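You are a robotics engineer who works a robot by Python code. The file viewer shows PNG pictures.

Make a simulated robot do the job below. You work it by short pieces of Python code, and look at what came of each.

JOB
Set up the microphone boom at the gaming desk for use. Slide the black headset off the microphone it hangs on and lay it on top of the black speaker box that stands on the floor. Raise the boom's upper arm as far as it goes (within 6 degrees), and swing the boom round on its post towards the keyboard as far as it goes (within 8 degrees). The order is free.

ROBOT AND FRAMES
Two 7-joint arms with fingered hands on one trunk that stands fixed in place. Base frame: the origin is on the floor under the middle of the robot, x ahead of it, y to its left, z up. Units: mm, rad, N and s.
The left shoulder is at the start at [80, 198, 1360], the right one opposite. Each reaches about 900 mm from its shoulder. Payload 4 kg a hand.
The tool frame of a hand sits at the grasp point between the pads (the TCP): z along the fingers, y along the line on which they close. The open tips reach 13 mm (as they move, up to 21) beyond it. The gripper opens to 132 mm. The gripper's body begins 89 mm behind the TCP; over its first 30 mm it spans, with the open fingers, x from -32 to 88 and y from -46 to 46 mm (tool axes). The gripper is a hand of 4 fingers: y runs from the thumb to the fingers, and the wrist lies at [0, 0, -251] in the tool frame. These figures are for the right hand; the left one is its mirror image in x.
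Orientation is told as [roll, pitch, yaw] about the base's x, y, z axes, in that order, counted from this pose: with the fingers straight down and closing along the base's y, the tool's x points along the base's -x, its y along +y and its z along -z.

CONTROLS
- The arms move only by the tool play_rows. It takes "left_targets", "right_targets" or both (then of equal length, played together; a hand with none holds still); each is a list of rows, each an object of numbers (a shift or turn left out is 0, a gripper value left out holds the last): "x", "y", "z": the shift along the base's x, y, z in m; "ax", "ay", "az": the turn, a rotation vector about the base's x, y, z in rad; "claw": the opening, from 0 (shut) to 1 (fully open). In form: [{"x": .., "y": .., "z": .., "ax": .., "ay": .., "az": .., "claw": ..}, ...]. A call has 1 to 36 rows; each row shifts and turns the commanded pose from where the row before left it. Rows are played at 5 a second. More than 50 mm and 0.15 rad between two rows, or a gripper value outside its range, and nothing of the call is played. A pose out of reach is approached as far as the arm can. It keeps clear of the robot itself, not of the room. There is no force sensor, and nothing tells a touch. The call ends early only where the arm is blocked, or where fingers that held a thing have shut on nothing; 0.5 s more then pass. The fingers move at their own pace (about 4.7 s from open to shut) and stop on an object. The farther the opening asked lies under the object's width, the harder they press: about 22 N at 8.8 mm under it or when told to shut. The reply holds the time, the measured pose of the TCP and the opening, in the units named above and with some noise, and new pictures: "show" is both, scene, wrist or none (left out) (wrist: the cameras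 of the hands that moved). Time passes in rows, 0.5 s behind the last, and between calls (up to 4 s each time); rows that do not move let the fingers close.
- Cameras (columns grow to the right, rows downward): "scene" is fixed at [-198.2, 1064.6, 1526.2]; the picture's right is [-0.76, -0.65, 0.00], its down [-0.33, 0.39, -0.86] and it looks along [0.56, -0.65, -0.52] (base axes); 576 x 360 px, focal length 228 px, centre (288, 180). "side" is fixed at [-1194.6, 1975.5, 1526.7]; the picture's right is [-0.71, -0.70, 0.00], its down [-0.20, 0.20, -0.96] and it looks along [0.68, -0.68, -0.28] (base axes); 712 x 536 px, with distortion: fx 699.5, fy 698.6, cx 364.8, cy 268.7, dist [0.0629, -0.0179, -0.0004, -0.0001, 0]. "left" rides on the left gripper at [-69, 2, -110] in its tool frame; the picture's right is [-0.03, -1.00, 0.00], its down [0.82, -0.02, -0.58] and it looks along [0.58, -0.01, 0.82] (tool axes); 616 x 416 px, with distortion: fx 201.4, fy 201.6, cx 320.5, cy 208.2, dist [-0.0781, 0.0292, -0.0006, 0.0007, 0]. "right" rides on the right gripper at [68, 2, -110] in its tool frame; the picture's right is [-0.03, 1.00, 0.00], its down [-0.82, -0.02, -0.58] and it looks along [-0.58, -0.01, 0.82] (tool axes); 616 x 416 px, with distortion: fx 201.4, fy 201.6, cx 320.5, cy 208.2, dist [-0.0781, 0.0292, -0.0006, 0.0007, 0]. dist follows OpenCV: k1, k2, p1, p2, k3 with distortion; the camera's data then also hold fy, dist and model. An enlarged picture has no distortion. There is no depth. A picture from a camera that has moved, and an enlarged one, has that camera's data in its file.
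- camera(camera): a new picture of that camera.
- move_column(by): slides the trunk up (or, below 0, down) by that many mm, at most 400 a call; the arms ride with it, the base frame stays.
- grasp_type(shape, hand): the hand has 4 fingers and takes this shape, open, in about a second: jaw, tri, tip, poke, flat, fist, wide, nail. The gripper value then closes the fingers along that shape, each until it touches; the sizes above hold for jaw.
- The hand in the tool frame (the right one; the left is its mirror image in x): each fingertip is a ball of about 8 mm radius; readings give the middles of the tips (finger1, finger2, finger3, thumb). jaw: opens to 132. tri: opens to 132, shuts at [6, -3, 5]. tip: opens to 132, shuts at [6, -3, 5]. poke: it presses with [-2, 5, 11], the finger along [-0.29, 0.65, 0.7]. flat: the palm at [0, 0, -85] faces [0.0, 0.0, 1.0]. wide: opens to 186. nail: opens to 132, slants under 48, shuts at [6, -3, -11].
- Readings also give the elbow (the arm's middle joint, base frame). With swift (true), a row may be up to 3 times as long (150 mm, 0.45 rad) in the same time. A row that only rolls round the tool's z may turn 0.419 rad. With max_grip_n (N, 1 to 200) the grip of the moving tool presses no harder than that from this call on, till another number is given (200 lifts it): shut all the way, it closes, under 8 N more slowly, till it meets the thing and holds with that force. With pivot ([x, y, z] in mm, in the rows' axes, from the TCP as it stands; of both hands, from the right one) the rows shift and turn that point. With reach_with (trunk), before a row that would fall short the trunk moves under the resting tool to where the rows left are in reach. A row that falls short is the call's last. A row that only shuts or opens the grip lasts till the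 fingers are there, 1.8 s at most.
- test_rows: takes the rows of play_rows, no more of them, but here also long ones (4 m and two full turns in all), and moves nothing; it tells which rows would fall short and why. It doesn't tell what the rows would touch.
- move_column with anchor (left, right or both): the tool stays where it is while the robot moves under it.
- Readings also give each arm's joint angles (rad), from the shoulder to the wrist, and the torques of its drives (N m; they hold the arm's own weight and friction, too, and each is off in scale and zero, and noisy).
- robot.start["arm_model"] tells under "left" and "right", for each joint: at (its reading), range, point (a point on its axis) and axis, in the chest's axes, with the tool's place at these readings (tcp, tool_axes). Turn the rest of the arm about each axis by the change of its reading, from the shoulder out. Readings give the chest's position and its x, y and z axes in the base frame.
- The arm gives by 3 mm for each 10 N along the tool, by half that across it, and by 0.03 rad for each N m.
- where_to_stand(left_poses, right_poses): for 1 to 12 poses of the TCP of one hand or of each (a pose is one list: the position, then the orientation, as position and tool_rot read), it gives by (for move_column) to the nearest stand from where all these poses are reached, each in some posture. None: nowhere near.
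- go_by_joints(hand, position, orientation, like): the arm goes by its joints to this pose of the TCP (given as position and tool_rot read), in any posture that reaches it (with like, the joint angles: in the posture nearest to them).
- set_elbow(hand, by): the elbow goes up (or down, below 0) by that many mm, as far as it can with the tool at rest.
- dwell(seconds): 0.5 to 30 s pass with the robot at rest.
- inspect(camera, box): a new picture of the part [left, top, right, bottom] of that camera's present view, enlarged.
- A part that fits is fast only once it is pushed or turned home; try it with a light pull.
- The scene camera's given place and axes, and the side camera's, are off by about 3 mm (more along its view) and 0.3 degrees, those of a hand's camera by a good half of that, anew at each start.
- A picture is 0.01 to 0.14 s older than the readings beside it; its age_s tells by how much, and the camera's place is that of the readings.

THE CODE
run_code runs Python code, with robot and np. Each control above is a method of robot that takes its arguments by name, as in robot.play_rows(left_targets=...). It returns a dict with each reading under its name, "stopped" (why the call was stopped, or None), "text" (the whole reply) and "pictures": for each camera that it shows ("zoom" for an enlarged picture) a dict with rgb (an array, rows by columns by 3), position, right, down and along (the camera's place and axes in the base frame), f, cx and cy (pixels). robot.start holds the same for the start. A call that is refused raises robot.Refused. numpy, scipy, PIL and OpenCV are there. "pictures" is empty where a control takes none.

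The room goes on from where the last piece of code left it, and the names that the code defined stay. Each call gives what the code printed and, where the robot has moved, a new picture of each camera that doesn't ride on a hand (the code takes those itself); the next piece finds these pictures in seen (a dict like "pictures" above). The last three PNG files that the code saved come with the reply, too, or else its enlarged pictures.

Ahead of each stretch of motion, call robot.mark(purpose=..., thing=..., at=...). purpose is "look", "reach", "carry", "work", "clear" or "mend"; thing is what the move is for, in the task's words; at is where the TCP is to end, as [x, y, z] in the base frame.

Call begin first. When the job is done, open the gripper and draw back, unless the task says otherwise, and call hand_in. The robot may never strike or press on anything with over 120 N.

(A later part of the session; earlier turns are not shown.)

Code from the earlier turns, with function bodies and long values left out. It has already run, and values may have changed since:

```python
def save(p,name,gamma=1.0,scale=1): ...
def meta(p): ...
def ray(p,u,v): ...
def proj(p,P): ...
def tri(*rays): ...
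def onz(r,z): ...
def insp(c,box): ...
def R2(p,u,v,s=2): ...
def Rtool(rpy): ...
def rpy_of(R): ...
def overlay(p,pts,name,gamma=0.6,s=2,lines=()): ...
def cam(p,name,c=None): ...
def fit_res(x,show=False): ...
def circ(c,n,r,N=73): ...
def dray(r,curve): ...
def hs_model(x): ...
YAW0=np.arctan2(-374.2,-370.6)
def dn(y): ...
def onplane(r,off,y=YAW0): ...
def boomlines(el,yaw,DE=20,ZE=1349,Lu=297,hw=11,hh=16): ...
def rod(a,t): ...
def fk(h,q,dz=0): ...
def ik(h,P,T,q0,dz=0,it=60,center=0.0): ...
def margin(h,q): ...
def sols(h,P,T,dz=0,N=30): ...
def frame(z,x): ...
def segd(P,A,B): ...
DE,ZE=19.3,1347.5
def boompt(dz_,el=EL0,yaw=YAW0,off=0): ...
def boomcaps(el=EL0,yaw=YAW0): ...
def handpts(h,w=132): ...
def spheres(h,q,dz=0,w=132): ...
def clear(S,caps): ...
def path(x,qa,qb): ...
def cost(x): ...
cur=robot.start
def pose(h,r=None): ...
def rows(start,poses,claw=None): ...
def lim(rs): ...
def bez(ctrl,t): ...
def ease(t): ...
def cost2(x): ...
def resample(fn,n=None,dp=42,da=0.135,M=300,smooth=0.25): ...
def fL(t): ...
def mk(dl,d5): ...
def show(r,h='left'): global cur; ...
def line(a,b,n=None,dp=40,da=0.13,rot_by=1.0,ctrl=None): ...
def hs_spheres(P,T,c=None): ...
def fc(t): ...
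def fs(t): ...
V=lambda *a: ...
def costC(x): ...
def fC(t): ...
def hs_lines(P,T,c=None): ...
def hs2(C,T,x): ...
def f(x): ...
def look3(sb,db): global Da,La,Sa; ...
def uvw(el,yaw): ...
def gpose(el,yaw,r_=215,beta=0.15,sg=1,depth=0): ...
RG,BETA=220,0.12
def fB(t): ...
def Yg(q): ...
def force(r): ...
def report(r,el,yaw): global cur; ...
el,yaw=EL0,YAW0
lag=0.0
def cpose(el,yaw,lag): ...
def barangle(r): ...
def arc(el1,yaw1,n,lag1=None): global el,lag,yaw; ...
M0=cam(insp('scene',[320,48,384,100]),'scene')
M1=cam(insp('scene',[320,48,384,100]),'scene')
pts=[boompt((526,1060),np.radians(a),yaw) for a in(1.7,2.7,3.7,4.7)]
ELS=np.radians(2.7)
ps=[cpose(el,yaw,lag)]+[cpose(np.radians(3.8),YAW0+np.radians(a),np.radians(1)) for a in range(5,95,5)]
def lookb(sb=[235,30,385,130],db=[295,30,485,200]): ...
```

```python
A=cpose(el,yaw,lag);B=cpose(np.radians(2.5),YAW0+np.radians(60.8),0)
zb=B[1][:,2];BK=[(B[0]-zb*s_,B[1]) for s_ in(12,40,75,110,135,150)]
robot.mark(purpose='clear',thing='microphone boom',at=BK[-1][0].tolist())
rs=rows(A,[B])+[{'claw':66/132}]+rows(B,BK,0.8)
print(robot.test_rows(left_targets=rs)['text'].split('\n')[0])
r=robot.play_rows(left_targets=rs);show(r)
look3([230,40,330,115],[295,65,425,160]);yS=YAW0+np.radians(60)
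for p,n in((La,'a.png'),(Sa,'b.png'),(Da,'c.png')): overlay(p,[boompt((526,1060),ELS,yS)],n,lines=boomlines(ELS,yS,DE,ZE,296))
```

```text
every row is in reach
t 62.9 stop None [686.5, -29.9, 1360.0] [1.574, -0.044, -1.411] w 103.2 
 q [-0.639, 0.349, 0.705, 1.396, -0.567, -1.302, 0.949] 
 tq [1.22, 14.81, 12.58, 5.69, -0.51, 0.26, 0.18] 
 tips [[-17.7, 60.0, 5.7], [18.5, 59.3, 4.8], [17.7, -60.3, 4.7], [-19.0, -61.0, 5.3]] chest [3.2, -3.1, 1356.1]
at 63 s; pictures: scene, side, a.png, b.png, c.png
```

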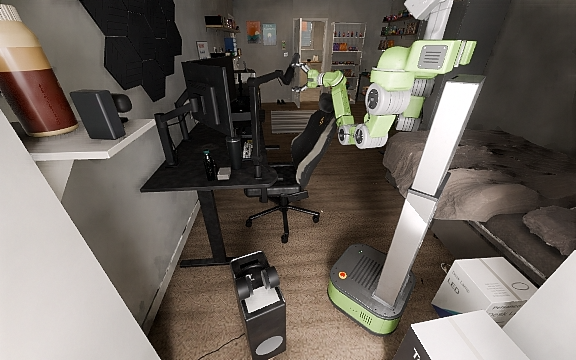

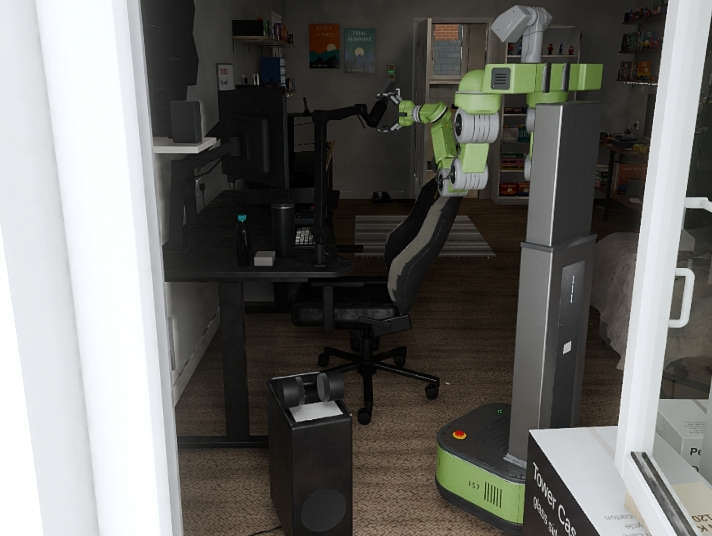

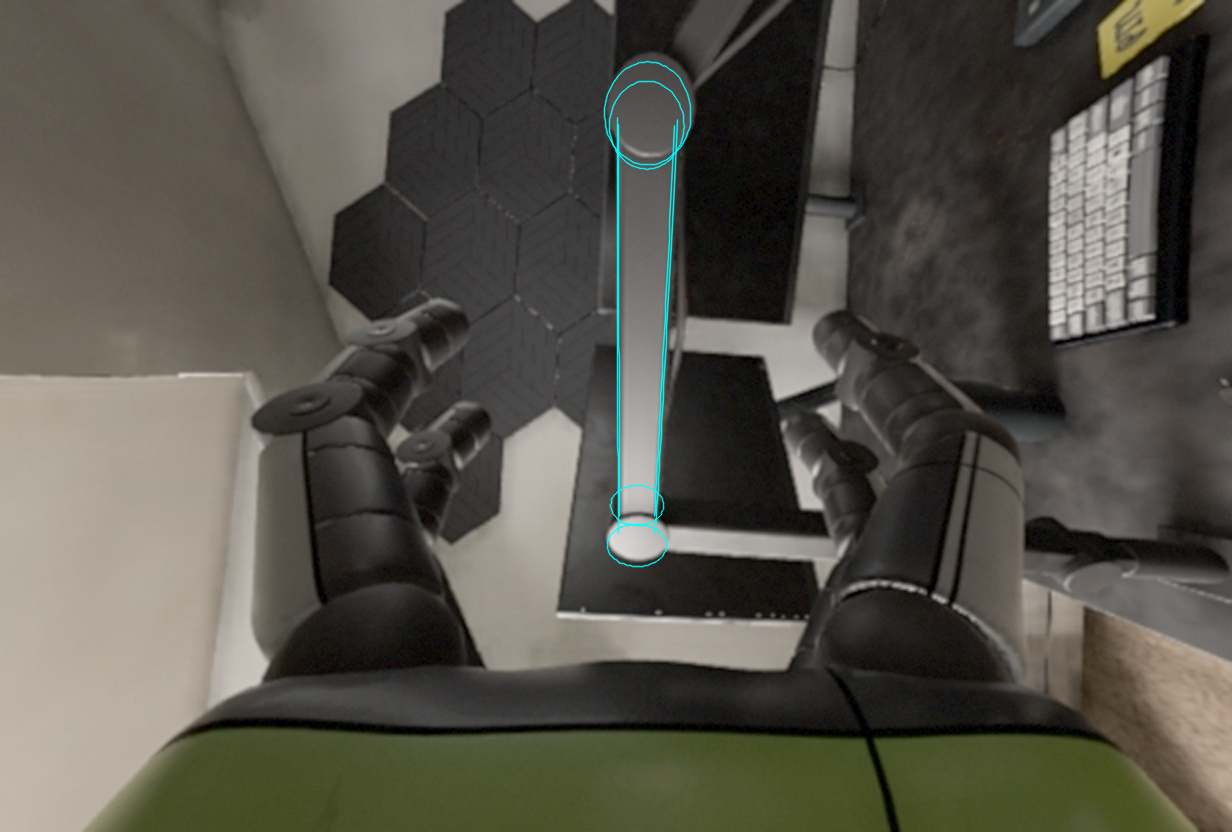

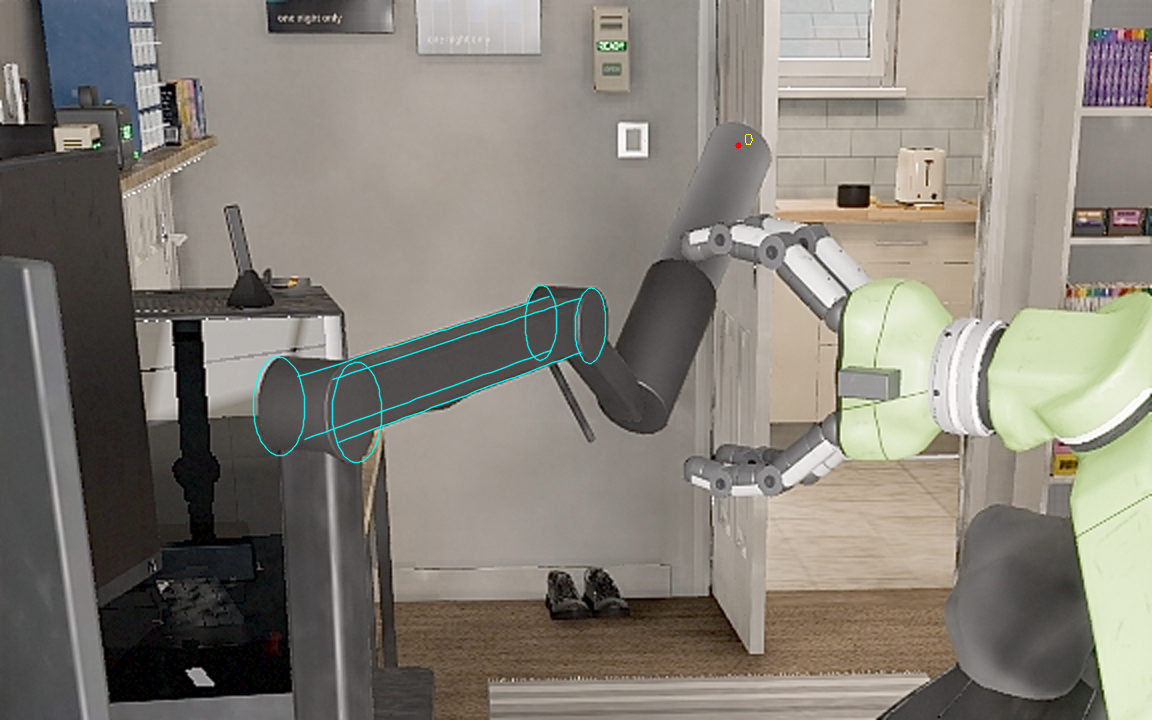

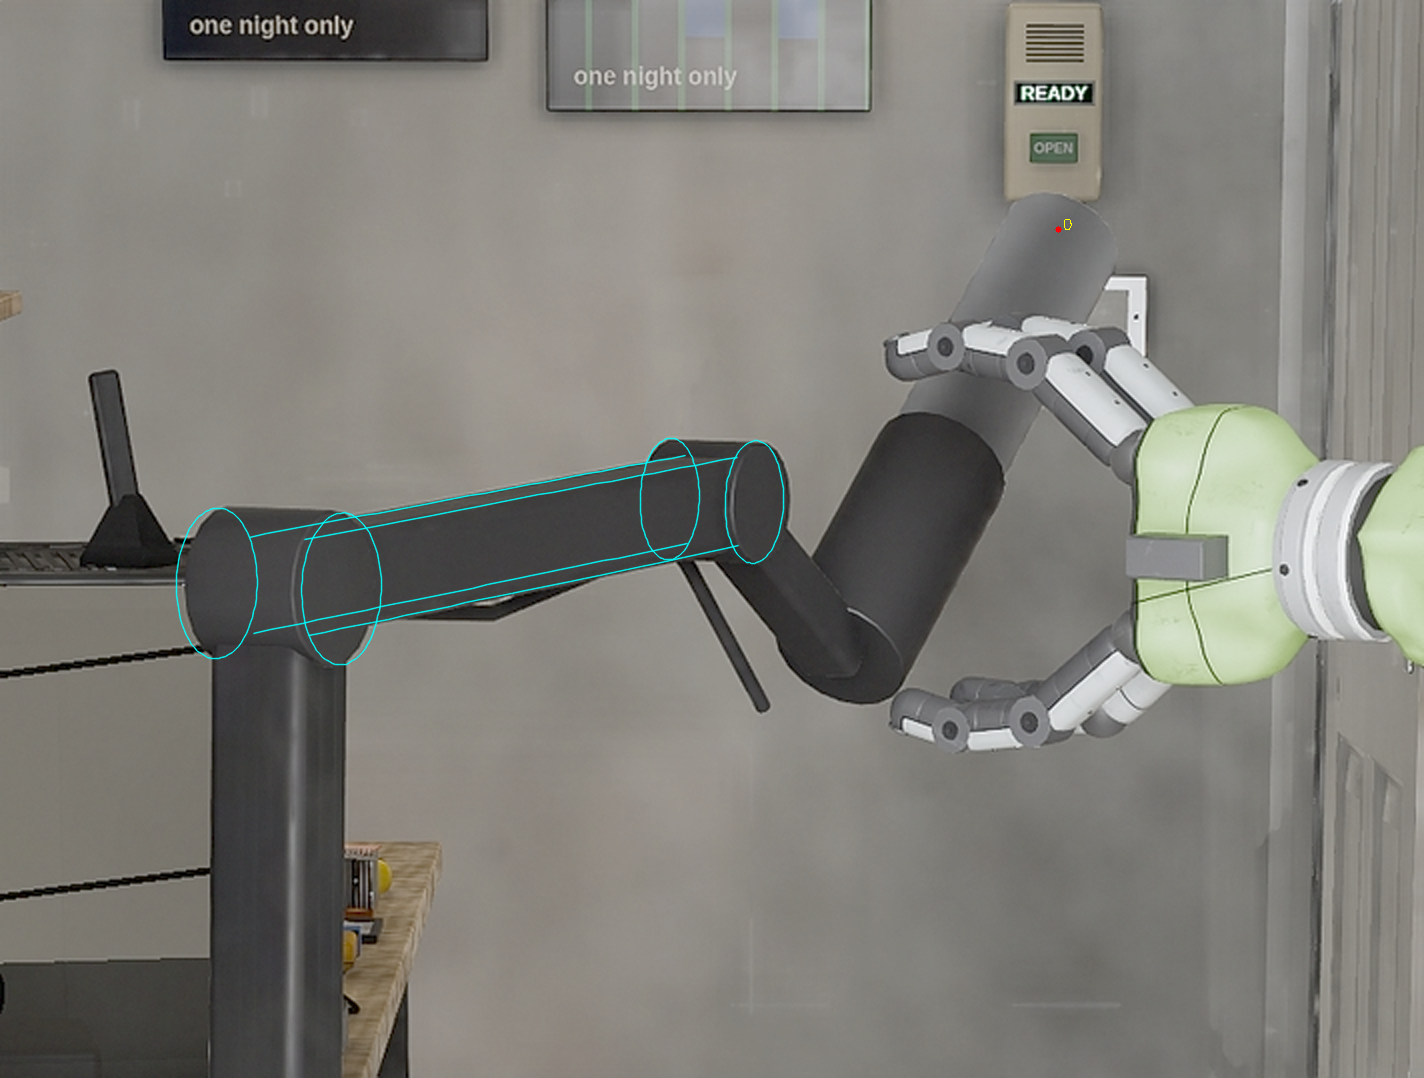

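```python
r=robot.dwell(seconds=4)
D2=cam(insp('side',[295,65,425,160]),'side');overlay(D2,[boompt((526,1060),ELS,yS),boompt((526,1060),ELS-np.radians(6),yS),boompt((526,1060),ELS,yS-np.radians(8))],'a.png',lines=boomlines(ELS,yS,DE,ZE,296))
S2=cam(insp('scene',[215,250,311,315]),'scene');overlay(S2,[],'b.png')
save(insp('side',[140,70,370,300]),'c.png',0.55,2)
```

```text
at 67 s; pictures: scene, side, a.png, b.png, c.png
```

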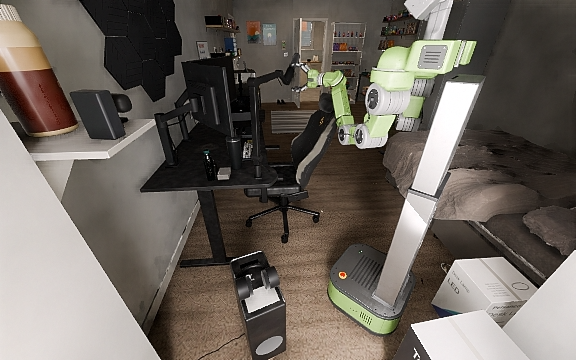

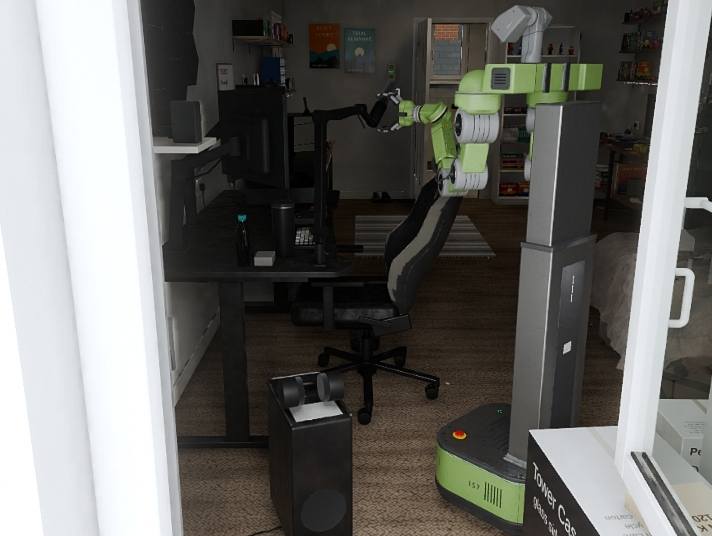

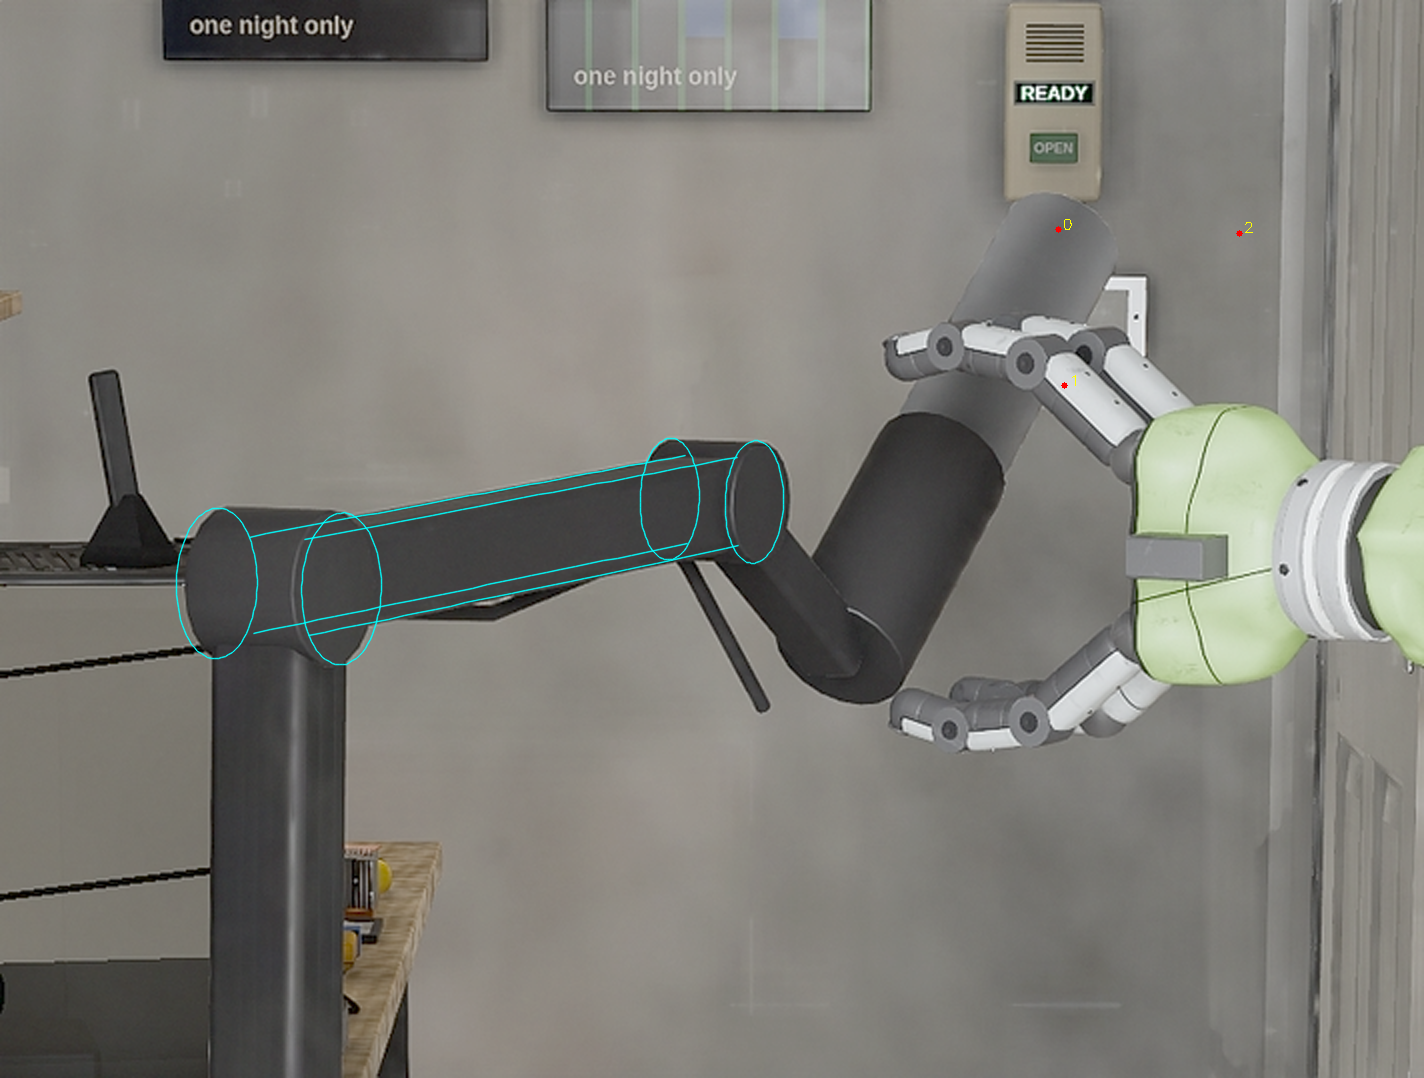

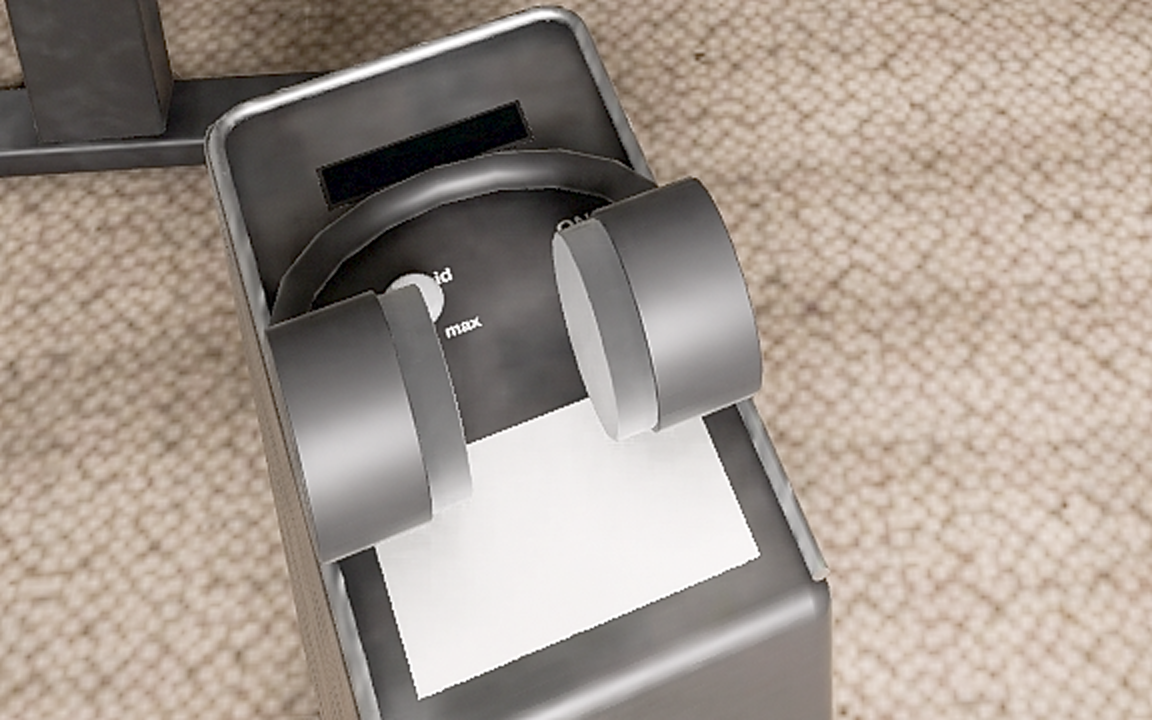

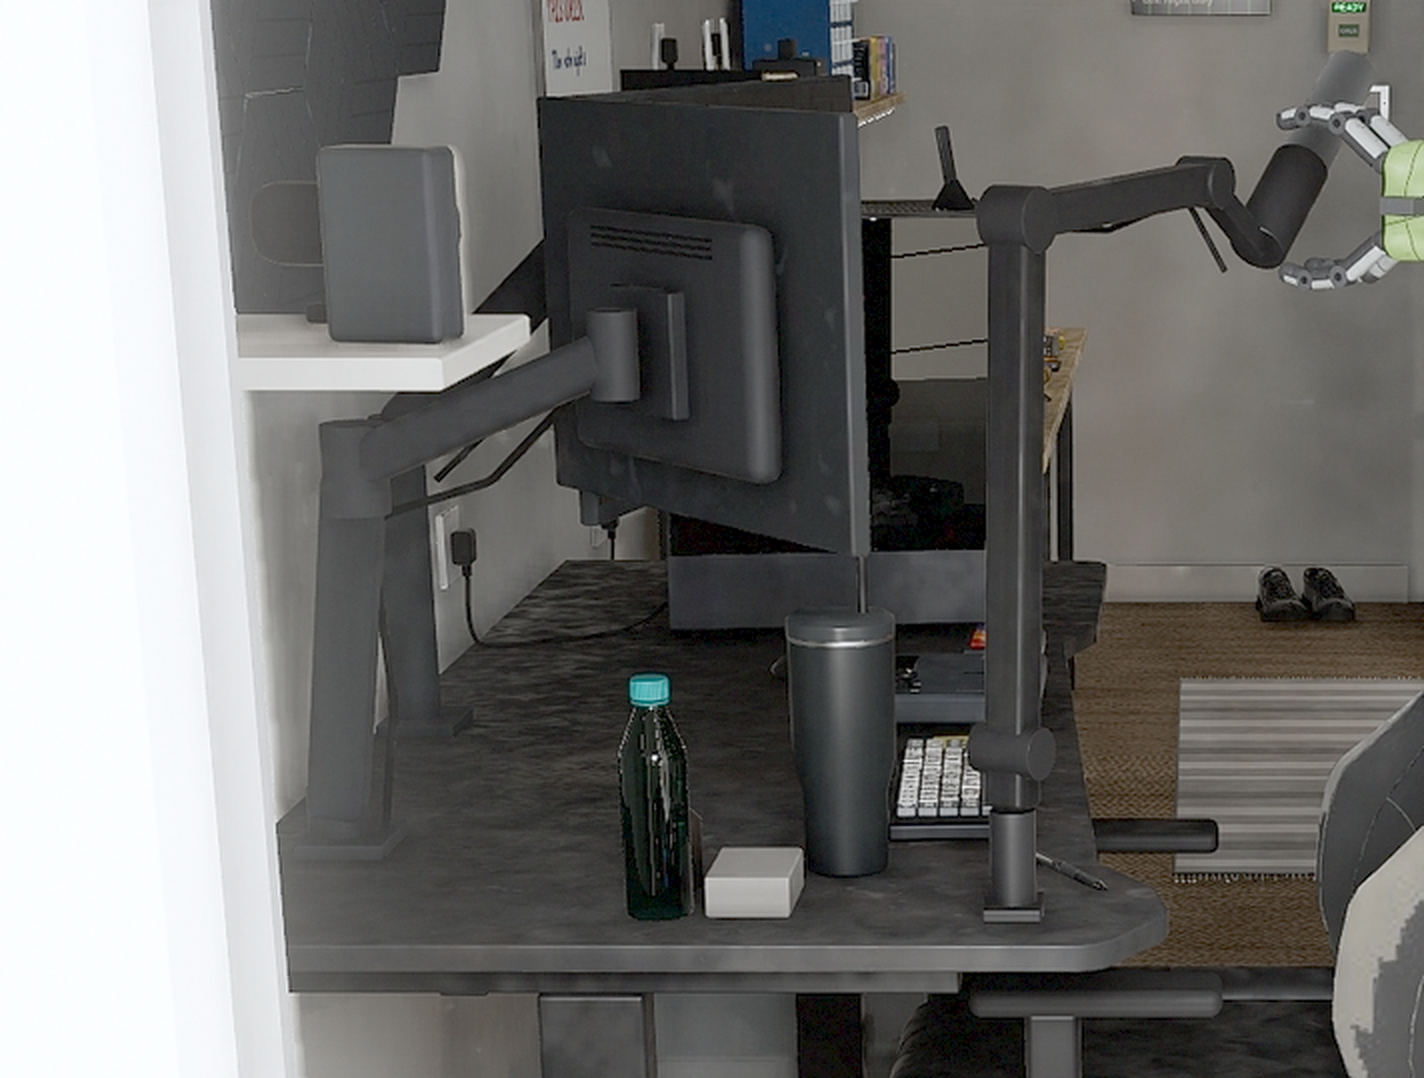

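Request:
hand_in()

```text
Handed in.
```

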